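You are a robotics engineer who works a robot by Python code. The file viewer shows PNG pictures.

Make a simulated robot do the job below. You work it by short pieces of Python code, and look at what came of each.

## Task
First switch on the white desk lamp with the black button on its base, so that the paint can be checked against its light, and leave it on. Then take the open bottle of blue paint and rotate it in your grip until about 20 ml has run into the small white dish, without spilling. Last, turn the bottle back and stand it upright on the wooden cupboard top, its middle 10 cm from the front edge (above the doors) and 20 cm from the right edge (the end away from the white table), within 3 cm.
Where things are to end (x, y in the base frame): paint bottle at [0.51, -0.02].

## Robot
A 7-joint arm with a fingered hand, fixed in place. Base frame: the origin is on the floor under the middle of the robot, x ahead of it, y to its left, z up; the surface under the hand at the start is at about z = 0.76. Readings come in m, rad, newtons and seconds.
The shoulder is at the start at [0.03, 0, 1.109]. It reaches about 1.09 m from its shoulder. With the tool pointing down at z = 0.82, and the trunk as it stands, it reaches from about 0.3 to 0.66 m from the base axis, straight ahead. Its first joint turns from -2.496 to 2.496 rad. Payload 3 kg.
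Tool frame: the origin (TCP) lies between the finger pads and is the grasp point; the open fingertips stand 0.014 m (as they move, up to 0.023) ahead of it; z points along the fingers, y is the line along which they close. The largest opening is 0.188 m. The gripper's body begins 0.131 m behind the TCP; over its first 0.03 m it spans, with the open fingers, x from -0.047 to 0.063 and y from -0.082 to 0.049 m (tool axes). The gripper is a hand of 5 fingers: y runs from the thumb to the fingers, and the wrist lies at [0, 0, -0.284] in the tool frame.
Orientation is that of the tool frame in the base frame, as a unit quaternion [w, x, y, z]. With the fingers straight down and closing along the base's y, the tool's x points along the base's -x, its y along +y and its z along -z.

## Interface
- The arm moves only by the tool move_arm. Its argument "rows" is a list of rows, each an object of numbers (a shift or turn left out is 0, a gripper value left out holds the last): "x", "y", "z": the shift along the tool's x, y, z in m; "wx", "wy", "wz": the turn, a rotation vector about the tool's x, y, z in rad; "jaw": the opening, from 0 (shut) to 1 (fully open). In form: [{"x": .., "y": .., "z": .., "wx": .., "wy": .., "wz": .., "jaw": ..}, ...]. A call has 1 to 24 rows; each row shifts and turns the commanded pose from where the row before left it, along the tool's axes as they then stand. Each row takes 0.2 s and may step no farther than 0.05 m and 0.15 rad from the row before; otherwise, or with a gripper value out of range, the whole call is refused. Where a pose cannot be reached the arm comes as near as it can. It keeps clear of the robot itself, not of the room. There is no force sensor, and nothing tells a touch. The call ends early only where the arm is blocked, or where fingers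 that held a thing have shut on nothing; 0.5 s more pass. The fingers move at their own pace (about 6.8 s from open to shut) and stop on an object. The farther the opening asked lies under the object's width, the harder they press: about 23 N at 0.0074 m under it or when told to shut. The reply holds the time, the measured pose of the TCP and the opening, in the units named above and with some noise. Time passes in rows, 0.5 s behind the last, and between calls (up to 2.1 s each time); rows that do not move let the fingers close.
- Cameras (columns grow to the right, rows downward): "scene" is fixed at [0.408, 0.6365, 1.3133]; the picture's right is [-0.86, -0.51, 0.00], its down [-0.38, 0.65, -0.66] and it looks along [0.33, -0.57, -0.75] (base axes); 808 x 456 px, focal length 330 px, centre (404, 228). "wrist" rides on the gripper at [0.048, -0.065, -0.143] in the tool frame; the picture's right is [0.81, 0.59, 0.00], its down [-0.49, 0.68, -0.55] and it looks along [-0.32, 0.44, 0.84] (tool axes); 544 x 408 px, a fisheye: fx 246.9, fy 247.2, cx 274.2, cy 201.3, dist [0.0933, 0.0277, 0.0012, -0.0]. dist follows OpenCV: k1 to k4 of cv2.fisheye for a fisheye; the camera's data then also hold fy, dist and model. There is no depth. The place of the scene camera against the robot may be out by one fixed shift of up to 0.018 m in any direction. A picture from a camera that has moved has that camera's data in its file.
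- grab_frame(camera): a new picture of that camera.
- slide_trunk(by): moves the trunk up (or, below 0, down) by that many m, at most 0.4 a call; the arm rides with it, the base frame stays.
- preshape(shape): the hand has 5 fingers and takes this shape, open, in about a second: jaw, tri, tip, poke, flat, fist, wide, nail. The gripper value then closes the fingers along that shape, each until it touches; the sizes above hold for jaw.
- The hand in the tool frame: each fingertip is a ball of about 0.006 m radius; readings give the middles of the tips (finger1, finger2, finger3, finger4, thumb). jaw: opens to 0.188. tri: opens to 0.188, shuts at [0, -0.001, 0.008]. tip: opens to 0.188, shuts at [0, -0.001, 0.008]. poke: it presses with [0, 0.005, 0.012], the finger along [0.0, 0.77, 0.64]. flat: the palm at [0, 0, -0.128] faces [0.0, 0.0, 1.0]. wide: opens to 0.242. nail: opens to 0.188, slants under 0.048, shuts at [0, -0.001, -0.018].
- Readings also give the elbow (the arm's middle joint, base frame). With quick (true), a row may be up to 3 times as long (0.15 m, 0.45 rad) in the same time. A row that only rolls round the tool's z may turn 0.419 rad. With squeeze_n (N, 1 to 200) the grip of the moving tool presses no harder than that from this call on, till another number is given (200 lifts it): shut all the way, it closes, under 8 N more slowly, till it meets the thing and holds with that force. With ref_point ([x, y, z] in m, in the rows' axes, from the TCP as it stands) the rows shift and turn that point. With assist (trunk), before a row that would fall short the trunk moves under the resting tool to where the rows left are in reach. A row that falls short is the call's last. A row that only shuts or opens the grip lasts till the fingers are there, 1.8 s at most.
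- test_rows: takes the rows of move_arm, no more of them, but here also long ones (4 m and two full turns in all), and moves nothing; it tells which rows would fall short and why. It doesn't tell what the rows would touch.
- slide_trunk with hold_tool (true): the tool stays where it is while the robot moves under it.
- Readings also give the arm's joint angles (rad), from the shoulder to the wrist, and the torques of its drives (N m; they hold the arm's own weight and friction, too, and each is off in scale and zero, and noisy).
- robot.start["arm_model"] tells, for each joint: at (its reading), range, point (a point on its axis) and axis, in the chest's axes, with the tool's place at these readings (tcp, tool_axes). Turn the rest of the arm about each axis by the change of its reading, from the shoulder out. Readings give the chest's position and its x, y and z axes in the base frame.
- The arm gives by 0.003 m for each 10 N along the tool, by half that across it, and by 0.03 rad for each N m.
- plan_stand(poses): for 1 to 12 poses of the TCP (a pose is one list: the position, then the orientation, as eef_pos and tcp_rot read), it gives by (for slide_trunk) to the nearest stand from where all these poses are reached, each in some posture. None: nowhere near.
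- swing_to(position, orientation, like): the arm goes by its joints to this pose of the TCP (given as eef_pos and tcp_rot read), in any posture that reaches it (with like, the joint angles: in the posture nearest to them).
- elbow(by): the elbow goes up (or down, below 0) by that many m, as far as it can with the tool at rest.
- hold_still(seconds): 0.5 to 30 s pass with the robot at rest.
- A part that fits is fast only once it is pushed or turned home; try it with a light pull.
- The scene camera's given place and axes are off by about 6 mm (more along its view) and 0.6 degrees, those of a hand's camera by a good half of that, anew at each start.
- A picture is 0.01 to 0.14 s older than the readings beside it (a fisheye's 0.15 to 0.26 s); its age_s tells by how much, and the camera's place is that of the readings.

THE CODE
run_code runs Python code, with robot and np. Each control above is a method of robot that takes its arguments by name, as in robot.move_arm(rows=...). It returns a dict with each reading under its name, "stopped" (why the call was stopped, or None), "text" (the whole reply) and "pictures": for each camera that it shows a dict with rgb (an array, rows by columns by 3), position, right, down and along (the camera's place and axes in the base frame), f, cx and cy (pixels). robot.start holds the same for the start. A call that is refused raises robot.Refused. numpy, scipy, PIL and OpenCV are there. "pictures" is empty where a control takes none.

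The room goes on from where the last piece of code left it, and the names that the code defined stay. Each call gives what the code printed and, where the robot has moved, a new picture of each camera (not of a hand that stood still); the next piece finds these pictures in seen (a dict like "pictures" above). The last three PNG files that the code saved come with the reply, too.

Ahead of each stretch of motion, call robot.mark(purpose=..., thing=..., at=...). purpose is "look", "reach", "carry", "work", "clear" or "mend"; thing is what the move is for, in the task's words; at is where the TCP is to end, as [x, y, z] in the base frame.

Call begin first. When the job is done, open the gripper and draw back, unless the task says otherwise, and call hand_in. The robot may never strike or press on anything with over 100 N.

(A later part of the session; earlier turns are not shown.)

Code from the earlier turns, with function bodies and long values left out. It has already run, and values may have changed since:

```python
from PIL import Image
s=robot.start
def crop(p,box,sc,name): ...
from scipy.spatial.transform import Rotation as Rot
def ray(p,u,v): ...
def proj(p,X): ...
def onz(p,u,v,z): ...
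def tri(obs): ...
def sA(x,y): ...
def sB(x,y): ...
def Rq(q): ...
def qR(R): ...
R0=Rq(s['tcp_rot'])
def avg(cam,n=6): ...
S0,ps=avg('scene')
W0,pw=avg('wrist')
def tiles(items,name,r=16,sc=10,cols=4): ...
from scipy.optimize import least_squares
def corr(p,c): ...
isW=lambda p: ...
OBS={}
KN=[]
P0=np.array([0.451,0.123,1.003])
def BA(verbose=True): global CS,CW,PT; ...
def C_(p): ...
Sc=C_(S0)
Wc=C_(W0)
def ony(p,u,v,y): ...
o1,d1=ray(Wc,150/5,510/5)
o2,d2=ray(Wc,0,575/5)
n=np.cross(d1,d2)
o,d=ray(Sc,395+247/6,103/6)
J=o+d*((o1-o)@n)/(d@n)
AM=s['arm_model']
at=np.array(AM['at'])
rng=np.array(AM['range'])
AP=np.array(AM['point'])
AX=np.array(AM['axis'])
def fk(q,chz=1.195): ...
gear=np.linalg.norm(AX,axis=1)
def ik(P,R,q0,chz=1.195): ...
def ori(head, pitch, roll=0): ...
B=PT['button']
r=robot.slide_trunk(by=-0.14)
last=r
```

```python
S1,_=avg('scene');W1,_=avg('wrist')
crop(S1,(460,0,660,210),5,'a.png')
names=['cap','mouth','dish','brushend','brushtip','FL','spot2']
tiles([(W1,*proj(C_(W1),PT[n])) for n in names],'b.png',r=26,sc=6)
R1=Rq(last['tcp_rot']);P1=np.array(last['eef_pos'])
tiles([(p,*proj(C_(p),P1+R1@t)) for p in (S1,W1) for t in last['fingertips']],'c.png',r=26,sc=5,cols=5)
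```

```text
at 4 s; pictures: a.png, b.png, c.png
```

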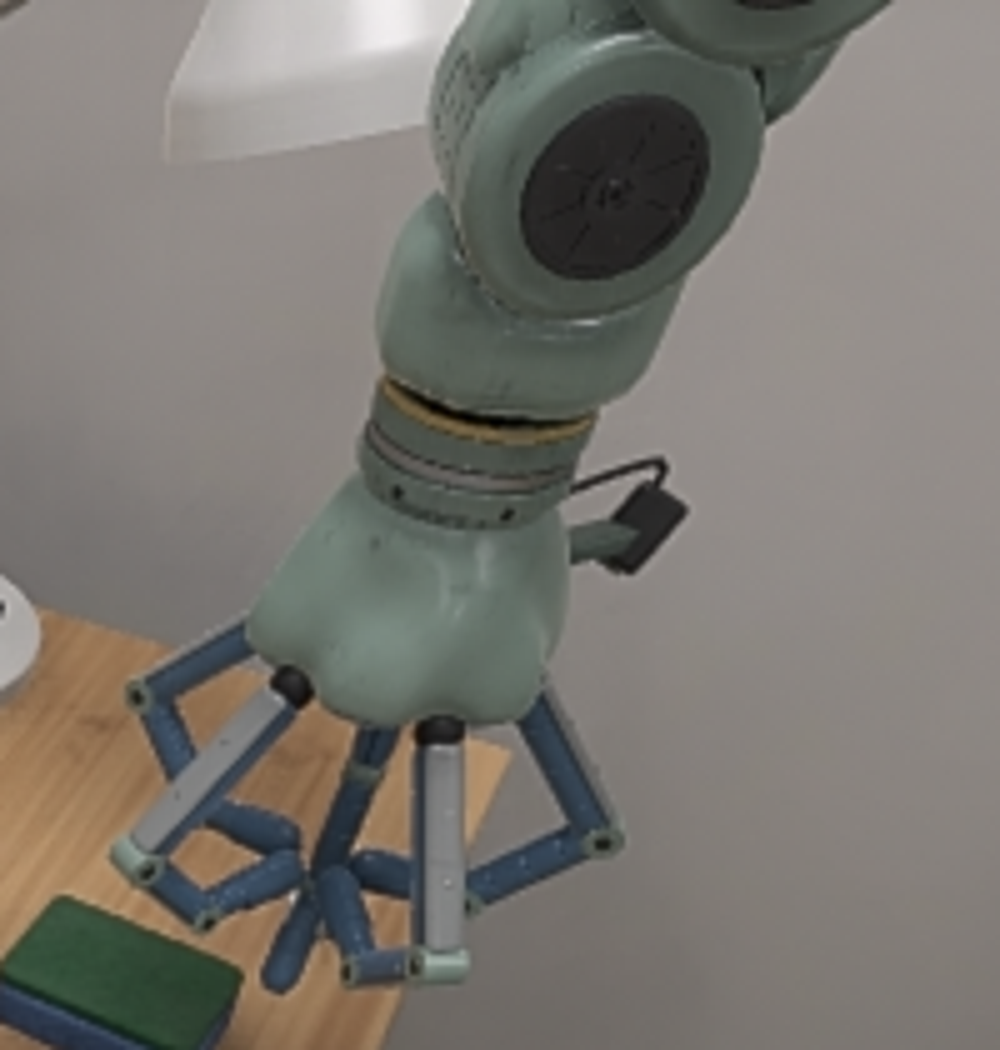

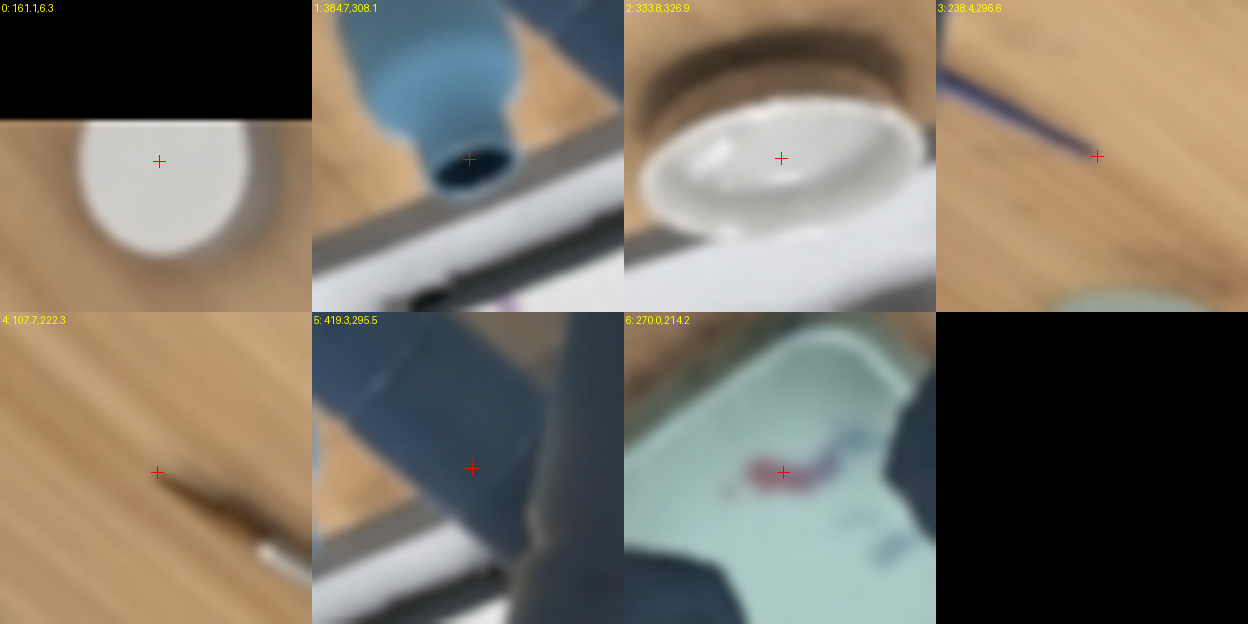

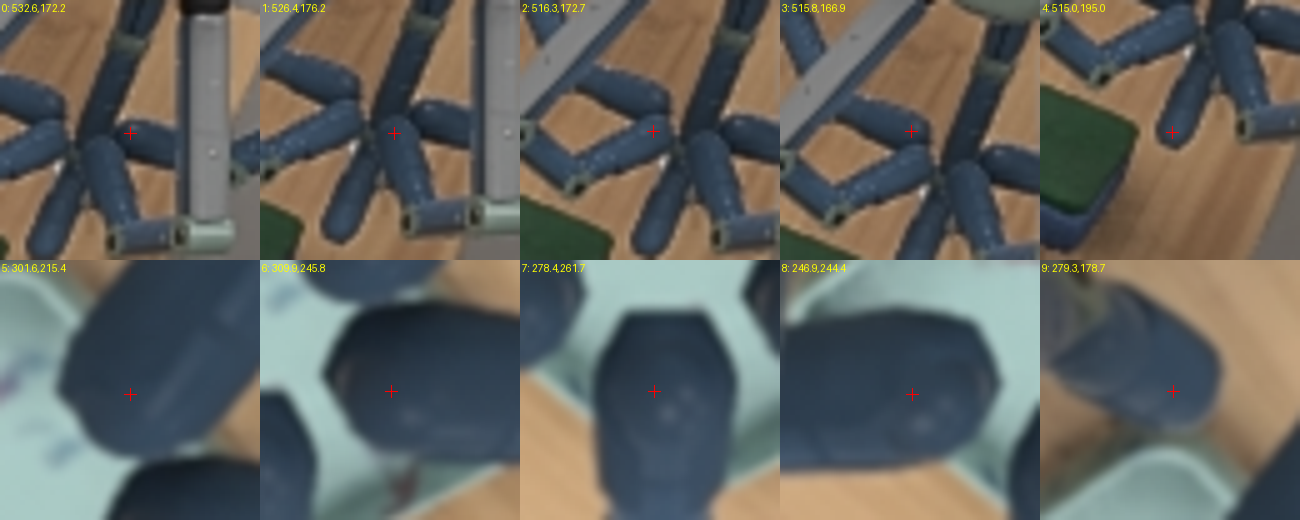

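```python
OBS['cap'].append((W1,161.8,6.6,1.2));OBS['mouth'].append((W1,385.1,309.5,.6));OBS['dish'].append((W1,334,328.5,2));OBS['brushend'].append((W1,238.4,296.7,.7));OBS['brushtip'].append((W1,106.9,222.7,1));OBS['spot2'].append((W1,269.5,214.8,1))
KN.append((S1,515.3,194.5,P1+R1@[0,0.0004,0.008],1))
BA()
Sc=C_(S0)
def radial(p,u,v,P,R,ang):
    a=np.radians(ang);e=R@[np.cos(a),np.sin(a),0];n=np.cross(e,R[:,2]);o,d=ray(p,u,v);X=o+d*((P-o)@n)/(d@n);return np.array([(X-P)@e,(X-P)@R[:,2]])
print('poke f1',[radial(Sc,460+x/5-.4,y/5-.4,P1,R1,-18) for x,y in [(601,838),(470,903)]])
print('poke f3',[radial(Sc,460+x/5-.4,y/5-.4,P1,R1,126) for x,y in [(292,686),(136,864),(200,914)]])
print('open f3',[radial(Sc,400+x/4-.4,y/4-.4,P0,R0,126) for x,y in [(592,163),(437,371),(370,504),(339,587)]])
print('open f1',[radial(Sc,400+x/4-.4,y/4-.4,P0,R0,-18) for x,y in [(871,355),(852,482),(822,560)]])
from scipy.spatial.transform import Slerp
def rows_from(poses,P,R):
    rows=[]
    for it in poses:
        p,Rn=it[0],it[1]
        d=R.T@(p-P);w=Rot.from_matrix(R.T@Rn).as_rotvec()
        row=dict(x=d[0],y=d[1],z=d[2],wx=w[0],wy=w[1],wz=w[2])
        if len(it)>2 and it[2] is not None: row['jaw']=it[2]
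        rows.append({k:float(v) for k,v in row.items()});P,R=p,Rn
    return rows
def ease(n): 
    t=np.arange(1,n+1)/n; return 0.5*t+0.5*(1-np.cos(np.pi*t))/2
def path(Pa,Ra,Pb,Rb,n,ctrl=None,jaw=None):
    sl=Slerp([0,1],Rot.from_matrix([Ra,Rb]));out=[]
    c=(Pa+Pb)/2 if ctrl is None else np.array(ctrl)
    for t in ease(n):
        t=min(t,1);out.append(((1-t)**2*Pa+2*t*(1-t)*c+t*t*Pb,sl(t).as_matrix(),jaw))
    return out
def cur(): return np.array(last['eef_pos']),Rq(last['tcp_rot'])
B=PT['button'];Rb=ori(-48,47);Pb=B+[0,0,0.036]-Rb@[0,0.001,0.008]
pp=path(P1,R1,Pb,Rb,16,ctrl=[0.58,-0.04,0.87])
rows=rows_from(pp,P1,R1)
print(max(np.linalg.norm([r['wx'],r['wy'],r['wz']]) for r in rows),max(np.linalg.norm([r['x'],r['y'],r['z']]) for r in rows))
print(robot.test_rows(rows=rows)['text'])
q=np.array(last['joint angles'])
for p,R,_ in pp[3::4]:
    q,e=ik(p,R,q,1.053);print(q,e,fk(q,1.053)[2][[3,5]].ravel())
```

```text
CS [ 0.0076  0.0078  0.0187 -0.0129  0.005   0.0001] CW [-0.0031 -0.0001  0.01   -0.0012 -0.0027 -0.0017] cost 8.796143898767149
button [ 0.6952 -0.1738  0.7787] [0.0036 0.0042 0.0045] [[0.0, 0.0], [-0.0, 0.0]]
cap [ 0.4591 -0.0292  0.7733] [0.0015 0.0025 0.0033] [[0.3, 0.3], [-0.0, 0.2], [-0.6, -0.1]]
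mouth [0.4493 0.3289 0.8524] [0.0013 0.002  0.0015] [[-0.2, -0.2], [0.5, 0.2], [-0.0, -0.3]]
dish [0.5621 0.4494 0.7838] [0.0023 0.003  0.0032] [[0.1, 0.0], [-0.1, 0.6], [0.0, -0.7]]
brushend [0.6544 0.2997 0.763 ] [0.002  0.0022 0.0018] [[0.1, 0.2], [-0.1, 0.1], [-0.1, 0.1]]
brushtip [0.7017 0.0797 0.7657] [0.0024 0.002  0.0025] [[-0.1, -0.2], [-0.0, -0.1], [0.4, -0.0]]
FL [0.4081 0.5024 0.761 ] [0.002  0.003  0.0019] [[0.2, 0.2], [-0.8, 0.1]]
BL [0.8485 0.502  0.761 ] [0.0041 0.0035 0.0019] [[0.0, 0.1], [-0.4, 0.1]]
spot [0.5277 0.2496 0.7631] [0.0015 0.002  0.0022] [[-0.1, -0.0], [0.1, -0.1]]
spot2 [0.5149 0.1971 0.7635] [0.0014 0.0018 0.002 ] [[-0.0, -0.0], [-0.1, 0.1], [0.3, -0.2]]
[[-0.5, -0.4], [-2.7, 0.5], [-0.3, -0.1], [-0.7, -0.5], [0.2, -0.2], [-0.1, -0.9], [0.6, 0.3], [-0.3, 0.5], [0.2, 0.0], [0.4, 2.8], [-0.4, 0.4]]
poke f1 [array([ 0.0863, -0.0741]), array([ 0.0553, -0.0393])]
poke f3 [array([ 0.0381, -0.1314]), array([ 0.0825, -0.0747]), array([ 0.0481, -0.0405])]
open f3 [array([ 0.0397, -0.1316]), array([ 0.0801, -0.0728]), array([ 0.0953, -0.0261]), array([0.1008, 0.008 ])]
open f1 [array([ 0.0815, -0.0714]), array([ 0.0967, -0.0247]), array([0.1009, 0.0085])]
0.08285766959788568 0.030771432231859745
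every row is in reach
fingertips at the last pose, as now bent (base frame): [[0.66, -0.159, 0.86], [0.656, -0.145, 0.849], [0.669, -0.133, 0.849], [0.682, -0.139, 0.86], [0.695, -0.175, 0.814]]
[-0.277   0.2155  0.046   0.3991 -0.2885  0.2947 -1.3085] 7.674568670642488e-05 [0.3383 0.0667 1.3227 0.4837 0.099  1.1447]
[-0.1751  0.259   0.0042  0.3522 -0.4791  0.2896 -1.4591] 9.230106775941423e-05 [0.3589 0.0522 1.2855 0.5213 0.0588 1.1197]
[-0.0559  0.3208 -0.0393  0.3017 -0.706   0.2577 -1.5534] 8.346209157247567e-05 [0.378  0.0285 1.2283 0.5484 0.0109 1.0717]
[ 0.0315  0.3771 -0.0584  0.251  -0.8811  0.2364 -1.6124] 0.00010540658215273016 [ 0.3844  0.0044  1.1745  0.5625 -0.0264  1.0289]
at 4 s; pictures: scene, wrist
```

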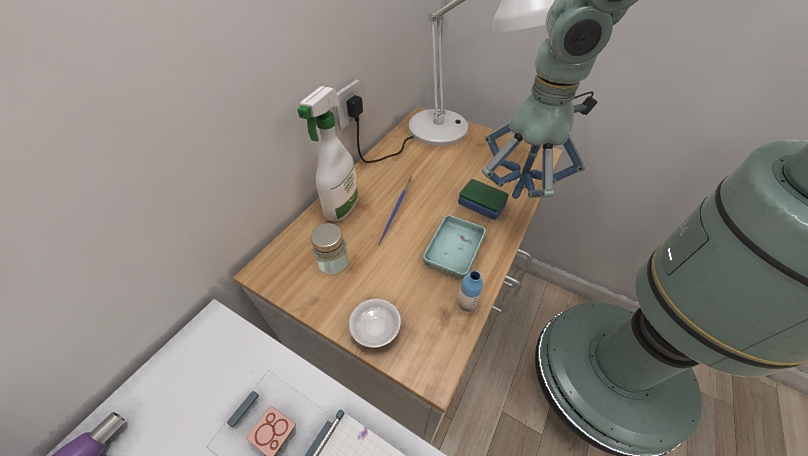

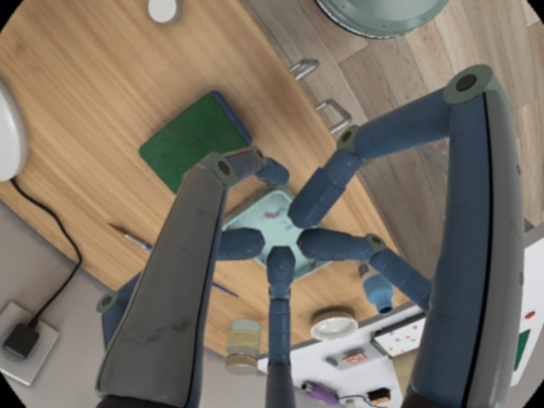

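```python
def go(pp,**kw):
    global last,CP,CR
    rows=rows_from(pp,CP,CR)
    for i in range(0,len(rows),24):
        last=robot.move_arm(rows=rows[i:i+24],**kw)
        if last['stopped']: print('STOPPED',last['stopped']);break
    CP,CR=pp[-1][0],pp[-1][1]
    p,R=cur();print(last['text']);print('err',p-CP,Rot.from_matrix(R@CR.T).as_rotvec())
CP,CR=cur()
Rb=ori(-52,43);H=np.array([np.cos(np.radians(-52)),np.sin(np.radians(-52)),0])
Pm=B+[0,0,0.038]-0.12*H
robot.mark(purpose='reach',thing='black button of the desk lamp',at=Pm.tolist())
go(path(CP,CR,Pm,Rb,13,ctrl=[0.535,0.025,0.845]))
```

```text
time: 7.0
eef_pos: [0.6219, -0.08, 0.8149]
tcp_rot: [0.13, -0.3, 0.868, -0.375]
grip_width: 0.0003
shape: poke
fingertips: [[0.015, -0.0051, -0.0504], [0.0088, 0.012, -0.0509], [-0.0094, 0.0119, -0.051], [-0.0155, -0.0053, -0.0496], [0.0003, 0.0004, 0.0081]]
joint angles: [0.18, 0.311, -0.503, 0.379, -0.571, 0.185, -1.019]
joint torques: [-0.34, -12.23, 2.01, -2.14, -0.41, 0.21, 0.06]
elbow: [0.3554, 0.1336, 1.193]
joints allow a turn about the tool's z of: [4.189, -2.269]
trunk travel left (down, up): [-0.077, 0.413]
chest position: [-0.0003, 0.0001, 1.0529]
chest axes: [[1.0, 0.0, 0.0002], [0.0, 1.0, 0.0], [-0.0002, 0.0, 1.0]]
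err [ 0.0005 -0.0007 -0.0018] [0.0039 0.0022 0.0026]
at 7 s; pictures: scene, wrist
```

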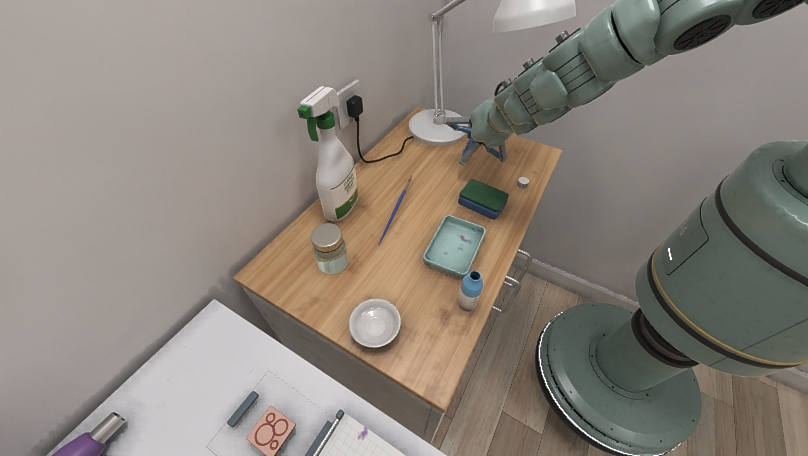

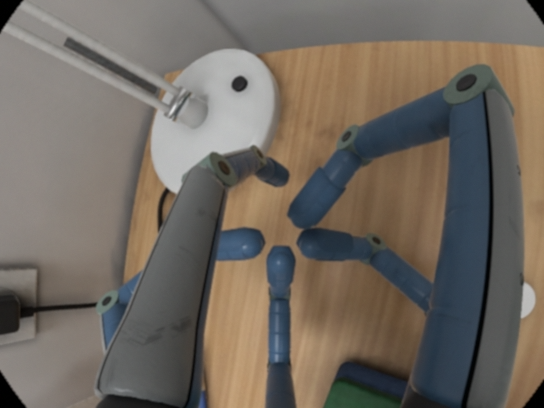

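```python
S2,_=avg('scene');W2,_=avg('wrist')
print(proj(C_(W2),PT['button']))
tiles([(W2,239.5,83.2)],'b.png',r=20,sc=12,cols=1)
OBS['button'].append((W2,239.5,83.2,.6))
OBS['post']=[(S0,*sA(657,165),1),(W0,*sB(62,205),2),(W2,177,104,2)]
BA()
Sc=C_(S0)
oa,da=ray(Sc,492.5,31);ob,db=ray(Sc,576,15)
dm=(da+db)/np.linalg.norm(da+db);ha=np.arccos(da@db)/2
for y in (-0.18,-0.147,-0.12):
    t=(y-oa[1])/dm[1];print(oa+t*dm,t*np.sin(ha))
crop(S2,(400,0,720,180),4,'a.png')
print(fk(np.array(last['joint angles']),1.053))
```

```text
[245.0167  86.2399]
CS [ 0.0079  0.0123  0.0159 -0.0059  0.0021 -0.0004] CW [-0.0017  0.0028  0.0095 -0.0013 -0.0048 -0.0055] cost 13.70986853364494
button [ 0.697  -0.1714  0.7836] [0.0034 0.0031 0.004 ] [[-0.0, -0.1], [-0.7, 0.2], [0.3, 0.2]]
cap [ 0.4603 -0.0272  0.776 ] [0.0016 0.0022 0.0033] [[0.3, 0.3], [0.1, 0.2], [-1.2, -0.1]]
mouth [0.4494 0.3315 0.8537] [0.0012 0.002  0.0017] [[-0.2, -0.3], [0.8, 0.2], [-0.1, -0.4]]
dish [0.5622 0.4517 0.7853] [0.0023 0.0029 0.0034] [[0.0, -0.0], [0.1, 0.6], [-0.1, -0.7]]
brushend [0.6551 0.3021 0.7648] [0.0019 0.0019 0.002 ] [[0.0, 0.3], [-0.0, -0.0], [-0.3, -0.1]]
brushtip [0.7027 0.082  0.7688] [0.0023 0.0015 0.0024] [[-0.0, -0.1], [0.0, -0.1], [0.1, 0.0]]
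FL [0.4083 0.5044 0.7625] [0.0019 0.003  0.0021] [[0.2, 0.1], [-0.5, 0.3]]
BL [0.8491 0.5046 0.7625] [0.0042 0.0032 0.0022] [[0.0, 0.1], [-0.4, -0.2]]
spot [0.5285 0.2517 0.7649] [0.0015 0.0018 0.0023] [[-0.1, -0.1], [0.1, -0.1]]
spot2 [0.5157 0.1992 0.7656] [0.0013 0.0016 0.002 ] [[-0.0, -0.0], [-0.0, 0.1], [0.1, -0.2]]
post [ 0.7449 -0.1416  0.8083] [0.0047 0.0035 0.0046] [[-0.2, -1.1], [0.4, 0.8], [1.3, 0.2]]
[[-0.8, -0.4], [-4.9, -3.5], [-0.5, -0.6], [-2.1, -3.8], [0.5, -0.3], [-1.5, -4.1], [0.9, 0.8], [-1.2, -3.7], [0.2, 0.6], [-0.0, -1.2], [0.0, 0.5]]
[ 0.5646 -0.18    1.0499] 0.0815807019678907
[ 0.558  -0.147   1.0598] 0.07826309953911237
[ 0.5526 -0.12    1.0679] 0.0755486975519301
(array([ 0.594 , -0.1385,  0.8164]), array([[-0.7883, -0.4233,  0.4466],
       [-0.6153,  0.5375, -0.5766],
       [ 0.0039, -0.7293, -0.6842]]), array([[ 0.03  ,  0.    ,  0.968 ],
       [ 0.0648, -0.0064,  1.1683],
       [ 0.1597, -0.0282,  1.2404],
       [ 0.3341,  0.0871,  1.1905],
       [ 0.3714,  0.0831,  1.1429],
       [ 0.4672,  0.0252,  1.0106],
       [ 0.494 , -0.0094,  0.9696]]))
at 7 s; pictures: b.png, a.png
```

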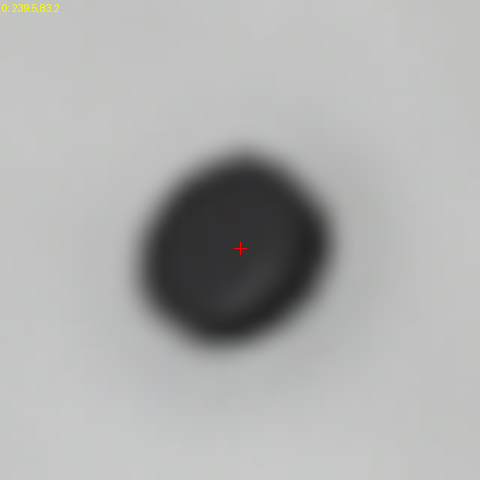

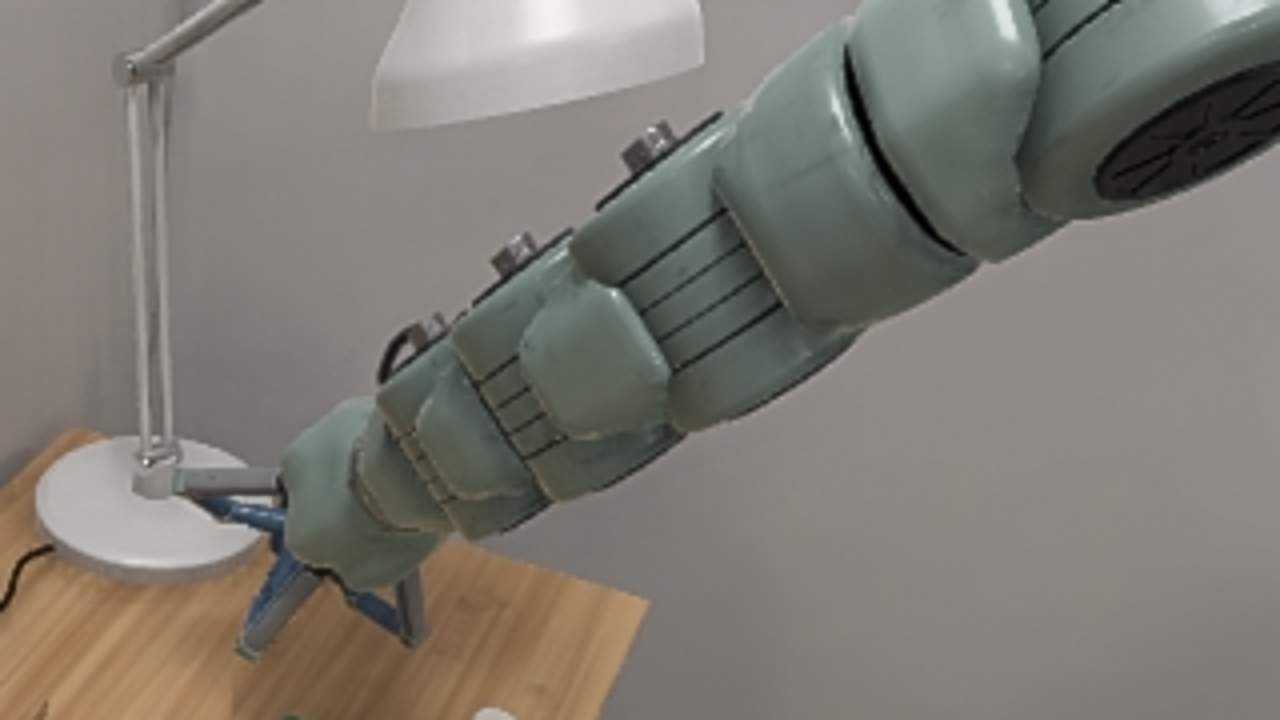

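```python
B=np.array([0.6965,-0.1725,0.782]);tipP=np.array([0,0.0005,0.008])
Pa=B+[0,0,0.006+0.015]-Rb@tipP
robot.mark(purpose='reach',thing='black button of the desk lamp',at=Pa.tolist())
go(path(CP,CR,Pa,Rb,7,ctrl=(CP+Pa)/2+[0,0,0.004]))
S3,_=avg('scene');W3,_=avg('wrist')
P3,R3=cur()
print(proj(C_(W3),PT['button']),proj(C_(W3),P3+R3@tipP))
crop(W3,(200,110,360,260),6,'a.png');crop(S3,(400,70,520,170),8,'b.png')
```

```text
time: 8.9
eef_pos: [0.6926, -0.1693, 0.8061]
tcp_rot: [0.129, -0.3, 0.868, -0.375]
grip_width: 0.0003
shape: poke
fingertips: [[0.015, -0.0051, -0.0504], [0.0088, 0.012, -0.0509], [-0.0094, 0.0119, -0.051], [-0.0155, -0.0053, -0.0496], [0.0003, 0.0004, 0.0081]]
joint angles: [0.44, 0.38, -0.435, 0.284, -0.81, 0.22, -1.182]
joint torques: [1.58, -15.25, 3.57, -4.33, -0.86, 0.24, 0.11]
elbow: [0.4101, 0.0279, 1.1718]
joints allow a turn about the tool's z of: [4.189, -1.92]
trunk travel left (down, up): [-0.077, 0.413]
chest position: [-0.0004, 0.0003, 1.0529]
chest axes: [[1.0, 0.0, 0.0003], [0.0, 1.0, -0.0002], [-0.0003, 0.0002, 1.0]]
err [-0.0005 -0.0011 -0.0027] [0.0033 0.0039 0.0019]
[285.2336 182.7434] [277.2769 174.8971]
at 9 s; pictures: scene, wrist, a.png, b.png
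```

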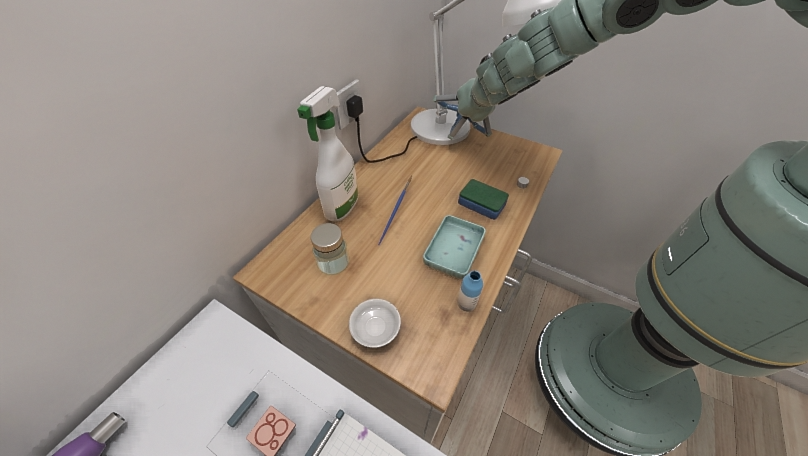

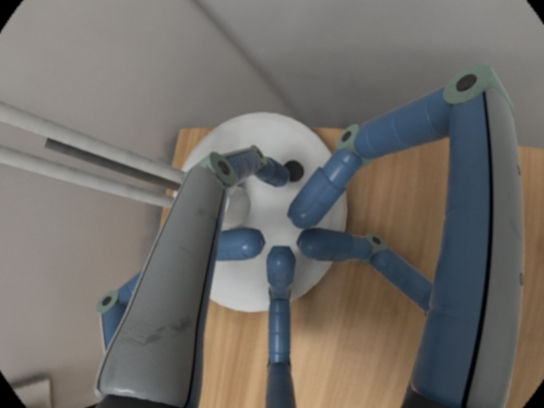

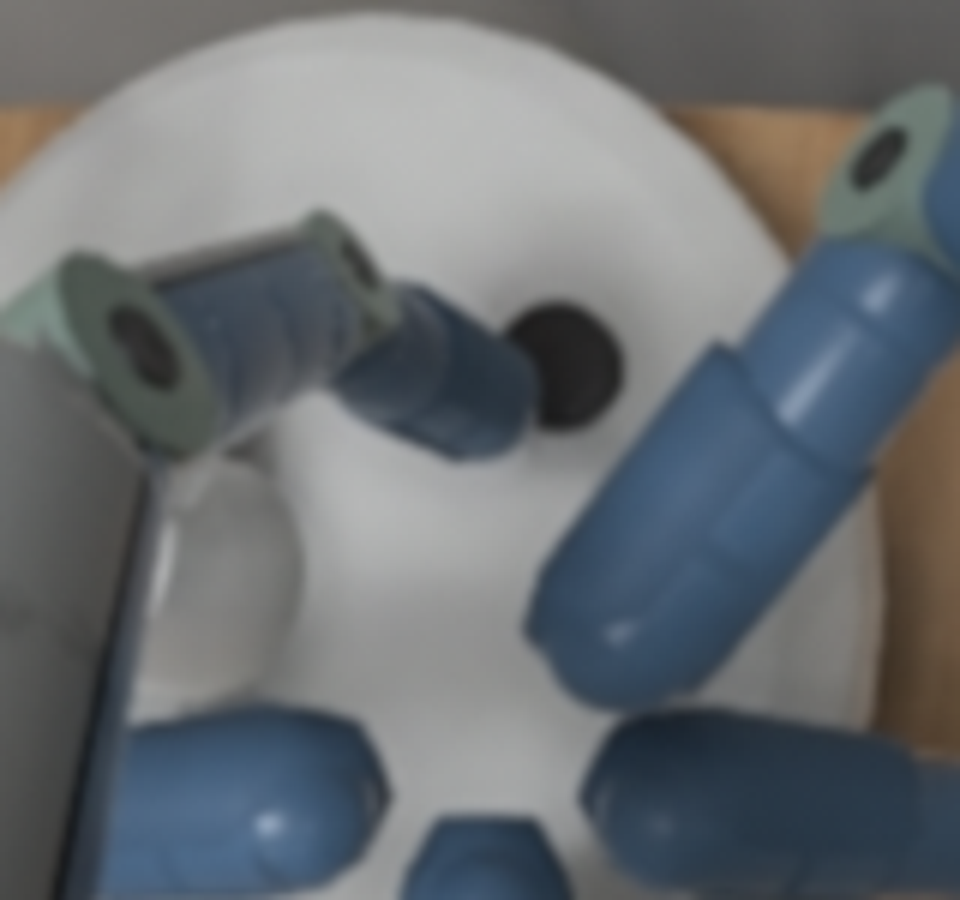

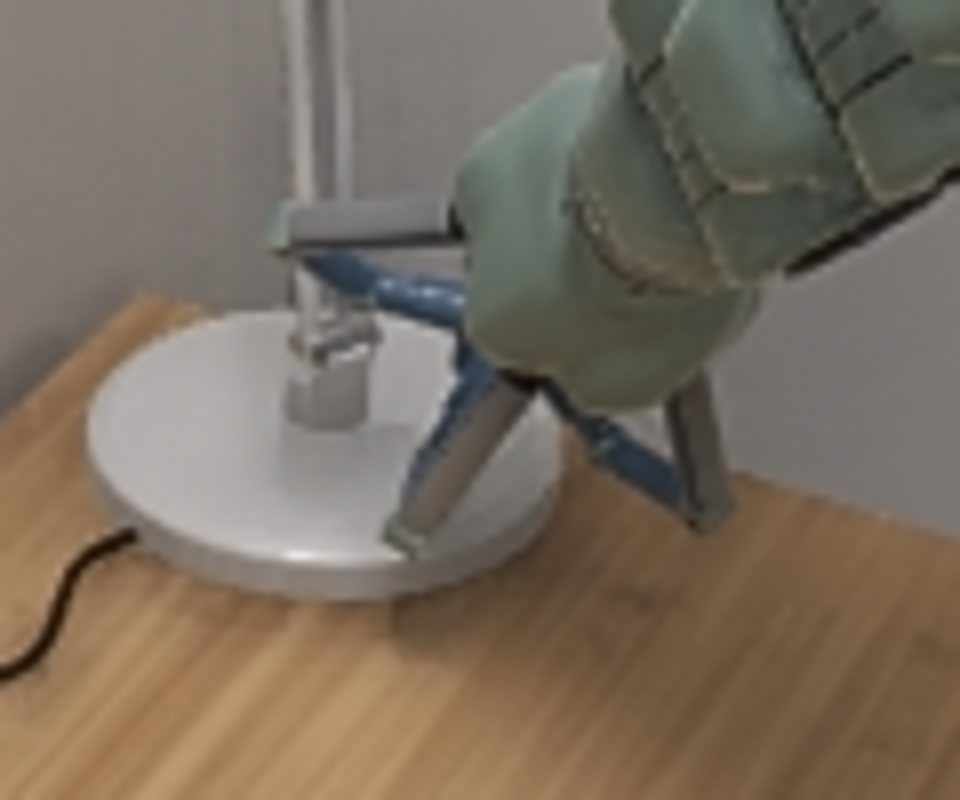

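```python
a=Image.fromarray(S2['rgb']).crop((395,0,675,160)).resize((1120,640),Image.BICUBIC);b=Image.fromarray(S3['rgb']).crop((395,0,675,160)).resize((1120,640),Image.BICUBIC)
im=Image.new('RGB',(1120,1280));im.paste(a,(0,0));im.paste(b,(0,640));im.save('a.png')
for z in (0.778,0.782,0.786):
    print(z,onz(C_(W3),292.6,170.7,z),onz(C_(W2),239.5,83.2,z))
crop(W3,(0,60,400,340),3,'b.png')
```

```text
0.778 [ 0.6955 -0.1819  0.778 ] [ 0.7022 -0.1755  0.778 ]
0.782 [ 0.6937 -0.1811  0.782 ] [ 0.6988 -0.1728  0.782 ]
0.786 [ 0.692  -0.1803  0.786 ] [ 0.6954 -0.1701  0.786 ]
at 9 s; pictures: a.png, b.png
```

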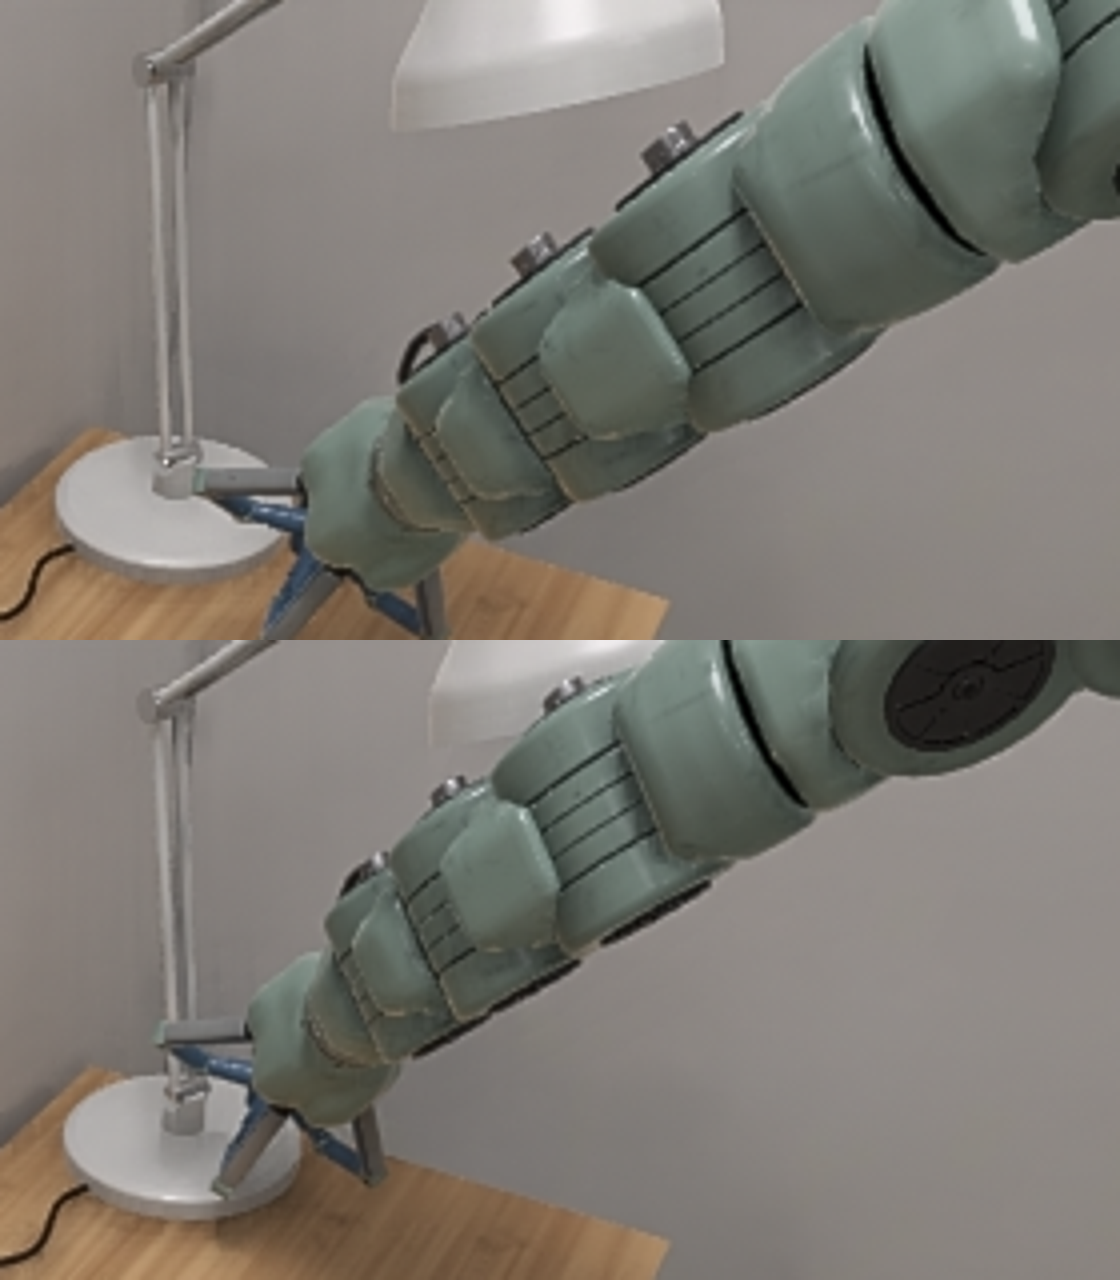

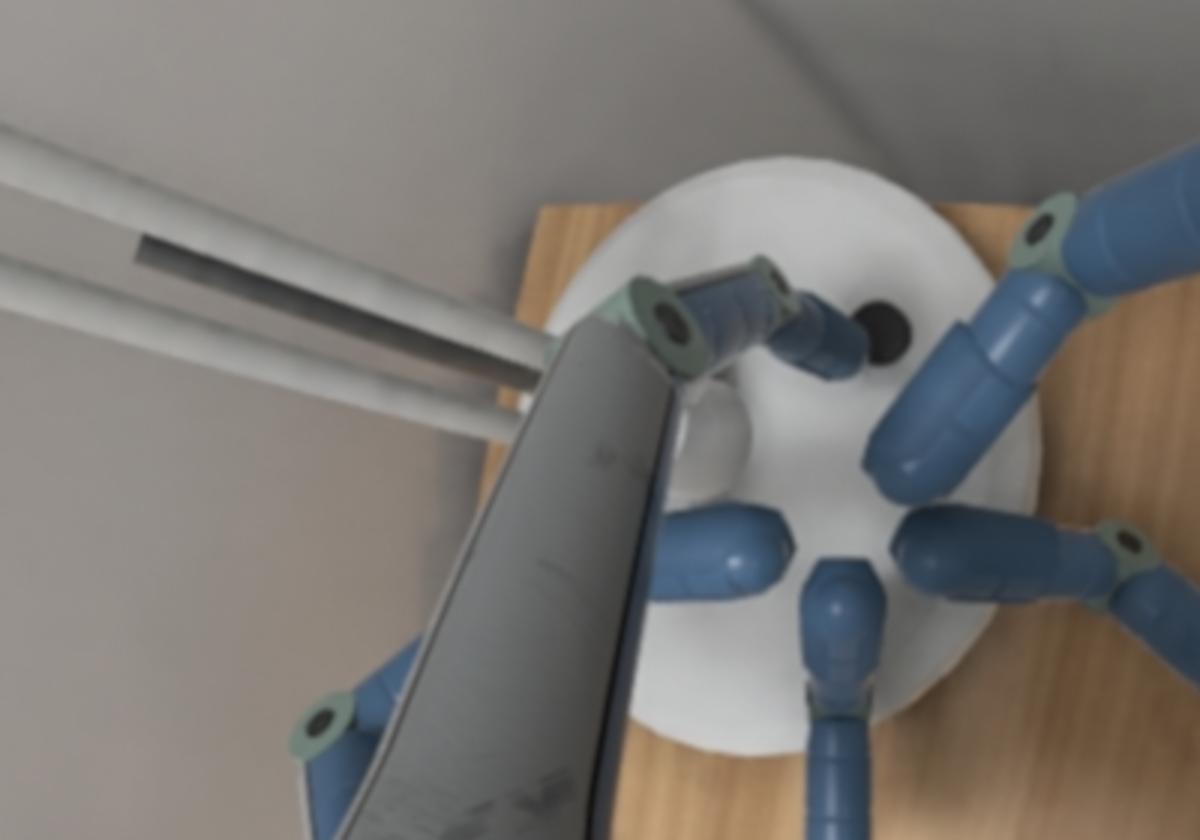

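```python
Rp=ori(-56,43)
def ptip(z): return np.array([0.6958,-0.181,z+0.006+0.0025])-Rp@tipP
pp=path(CP,CR,ptip(0.786),Rp,3)+[(ptip(z),Rp) for z in (0.782,0.779,0.7765)]
t=robot.test_rows(rows=rows_from(pp,CP,CR))['text'];print(t)
if t.startswith('every'):
    robot.mark(purpose='work',thing='black button of the desk lamp',at=pp[-1][0].tolist())
    go(pp)
```

```text
every row is in reach
fingertips at the last pose, as now bent (base frame): [[0.661, -0.158, 0.827], [0.66, -0.144, 0.815], [0.674, -0.134, 0.816], [0.686, -0.141, 0.827], [0.696, -0.182, 0.784]]
time: 10.5
eef_pos: [0.6925, -0.1756, 0.7942]
tcp_rot: [0.118, -0.27, 0.875, -0.384]
grip_width: 0.0003
shape: poke
fingertips: [[0.015, -0.0051, -0.0504], [0.0088, 0.012, -0.0509], [-0.0094, 0.0119, -0.051], [-0.0155, -0.0053, -0.0496], [-0.0005, -0.001, 0.008]]
joint angles: [0.454, 0.412, -0.426, 0.253, -0.838, 0.262, -1.166]
joint torques: [6.49, 23.5, 6.8, 15.27, 0.18, -1.88, 0.13]
elbow: [0.4191, 0.0197, 1.1541]
joints allow a turn about the tool's z of: [4.189, -1.92]
trunk travel left (down, up): [-0.077, 0.413]
chest position: [-0.0024, 0.001, 1.0542]
chest axes: [[1.0, 0.0, 0.0023], [0.0, 1.0, -0.0012], [-0.0023, 0.0012, 1.0]]
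err [-0.0002  0.0008  0.0034] [-0.0059 -0.003   0.0048]
at 11 s; pictures: scene, wrist
```

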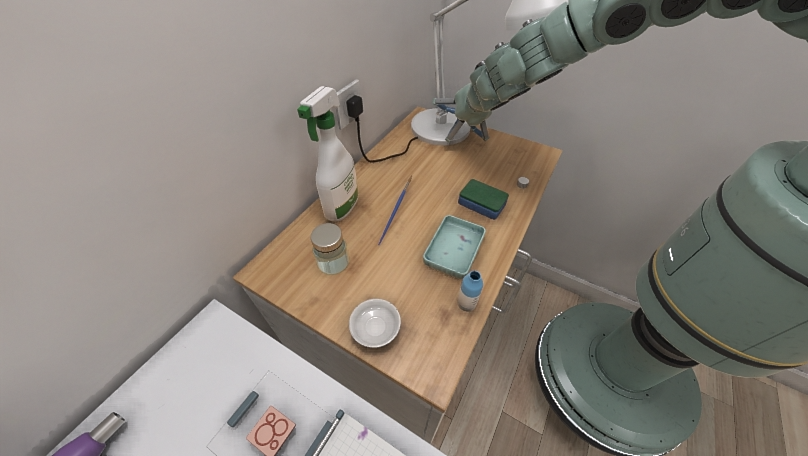

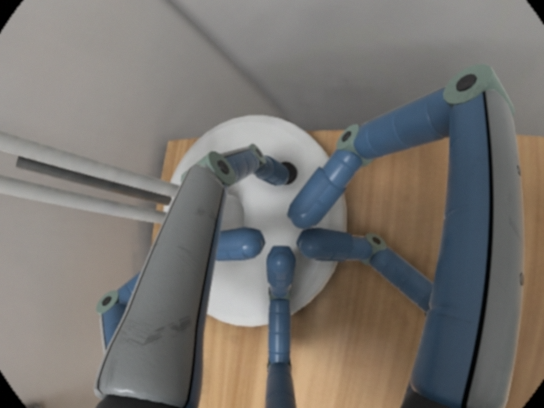

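```python
S4,_=avg('scene');W4,_=avg('wrist')
def side(ims,name,sc=1,box=None,vert=False):
    L=[Image.fromarray(i['rgb'] if isinstance(i,dict) else i) for i in ims]
    if box: L=[i.crop(box) for i in L]
    L=[i.resize((i.width*sc,i.height*sc),Image.BICUBIC) for i in L];w,h=L[0].size
    im=Image.new('RGB',(w,h*len(L)) if vert else (w*len(L),h))
    for k,i in enumerate(L): im.paste(i,(0,h*k) if vert else (w*k,0))
    im.save(name)
df=np.clip(128+4*(S4['rgb'].astype(float)-S3['rgb']),0,255).astype(np.uint8)
side([S3,S4,df],'a.png',vert=True)
side([W3,W4],'b.png',7,(240,135,330,215))
for z in (0.778,0.782,0.786): print(onz(C_(W4),285.5,172.5,z))
P4,R4=cur();print(P4+R4@last['fingertips'][4])
```

```text
[ 0.6962 -0.1835  0.778 ]
[ 0.6944 -0.1826  0.782 ]
[ 0.6925 -0.1817  0.786 ]
[ 0.6966 -0.1807  0.7895]
at 11 s; pictures: a.png, b.png
```

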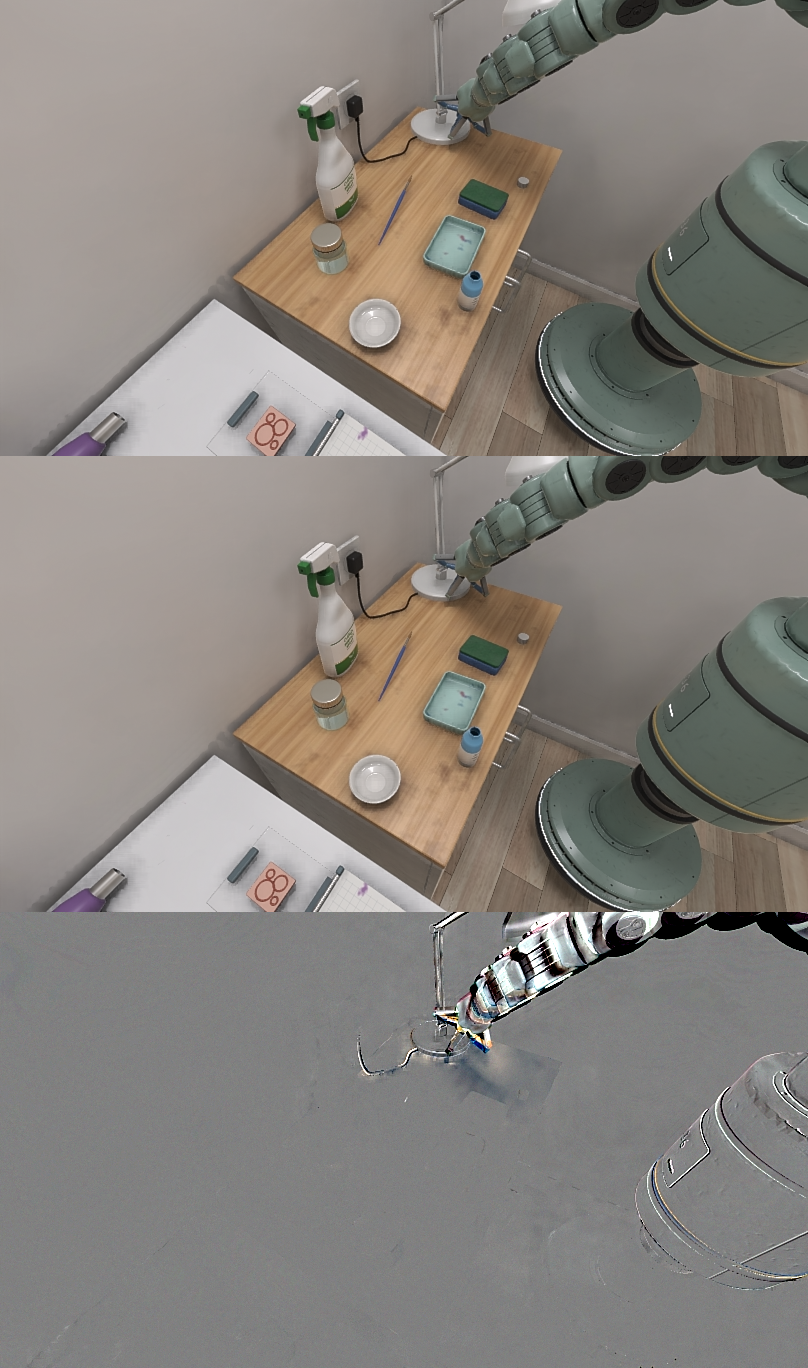

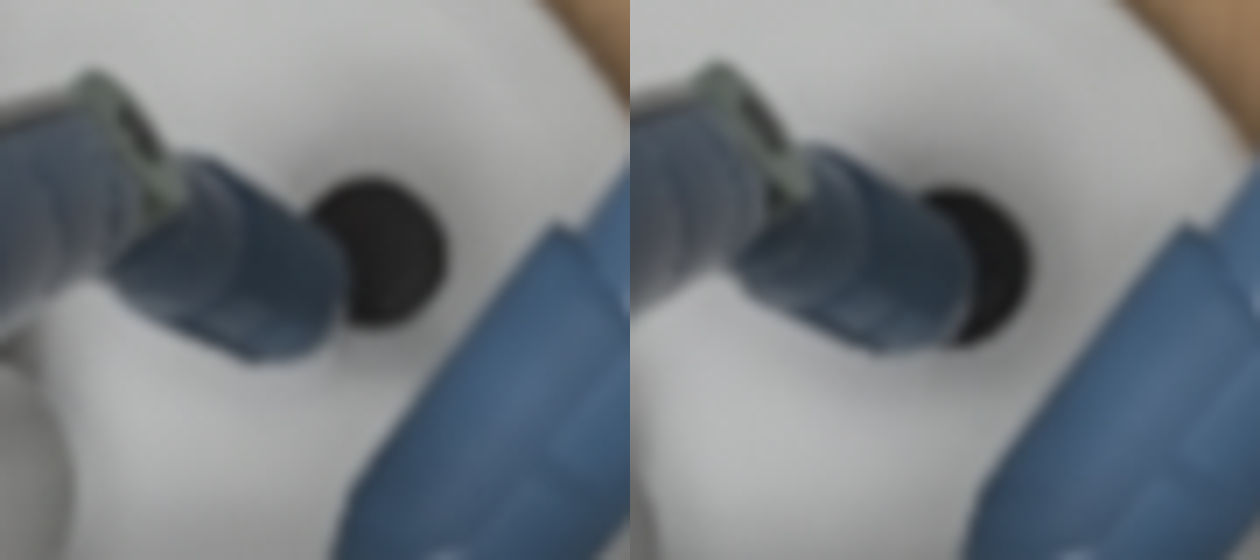

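```python
Hp=np.array([np.cos(np.radians(-56)),np.sin(np.radians(-56)),0])
pp=[(ptip(0.781),Rp),(ptip(0.787),Rp),(ptip(0.792)-0.005*Hp,Rp),(ptip(0.795)-0.018*Hp,Rp)]
robot.mark(purpose='clear',thing='black button of the desk lamp',at=pp[-1][0].tolist())
go(pp)
S5,_=avg('scene');W5,_=avg('wrist')
df=np.clip(128+4*(S5['rgb'].astype(float)-S3['rgb']),0,255).astype(np.uint8)
side([df],'a.png')
side([W3,W5],'b.png',7,(240,115,330,215))
```

```text
time: 11.7
eef_pos: [0.6836, -0.1617, 0.8088]
tcp_rot: [0.117, -0.269, 0.877, -0.381]
grip_width: 0.0003
shape: poke
fingertips: [[0.015, -0.0051, -0.0504], [0.0088, 0.012, -0.0509], [-0.0094, 0.0119, -0.051], [-0.0155, -0.0053, -0.0496], [-0.0001, 0.0002, 0.0081]]
joint angles: [0.401, 0.382, -0.424, 0.278, -0.764, 0.25, -1.169]
joint torques: [-0.22, -14.15, 1.15, -1.58, -0.73, -0.03, 0.11]
elbow: [0.4121, 0.0388, 1.1743]
joints allow a turn about the tool's z of: [4.189, -1.92]
trunk travel left (down, up): [-0.077, 0.413]
chest position: [-0.0005, 0.001, 1.0545]
chest axes: [[1.0, -0.0001, 0.0], [0.0001, 1.0, -0.0001], [0.0, 0.0001, 1.0]]
err [ 0.0009 -0.0002 -0.0005] [0.0006 0.0001 0.0019]
at 12 s; pictures: scene, wrist, a.png, b.png
```

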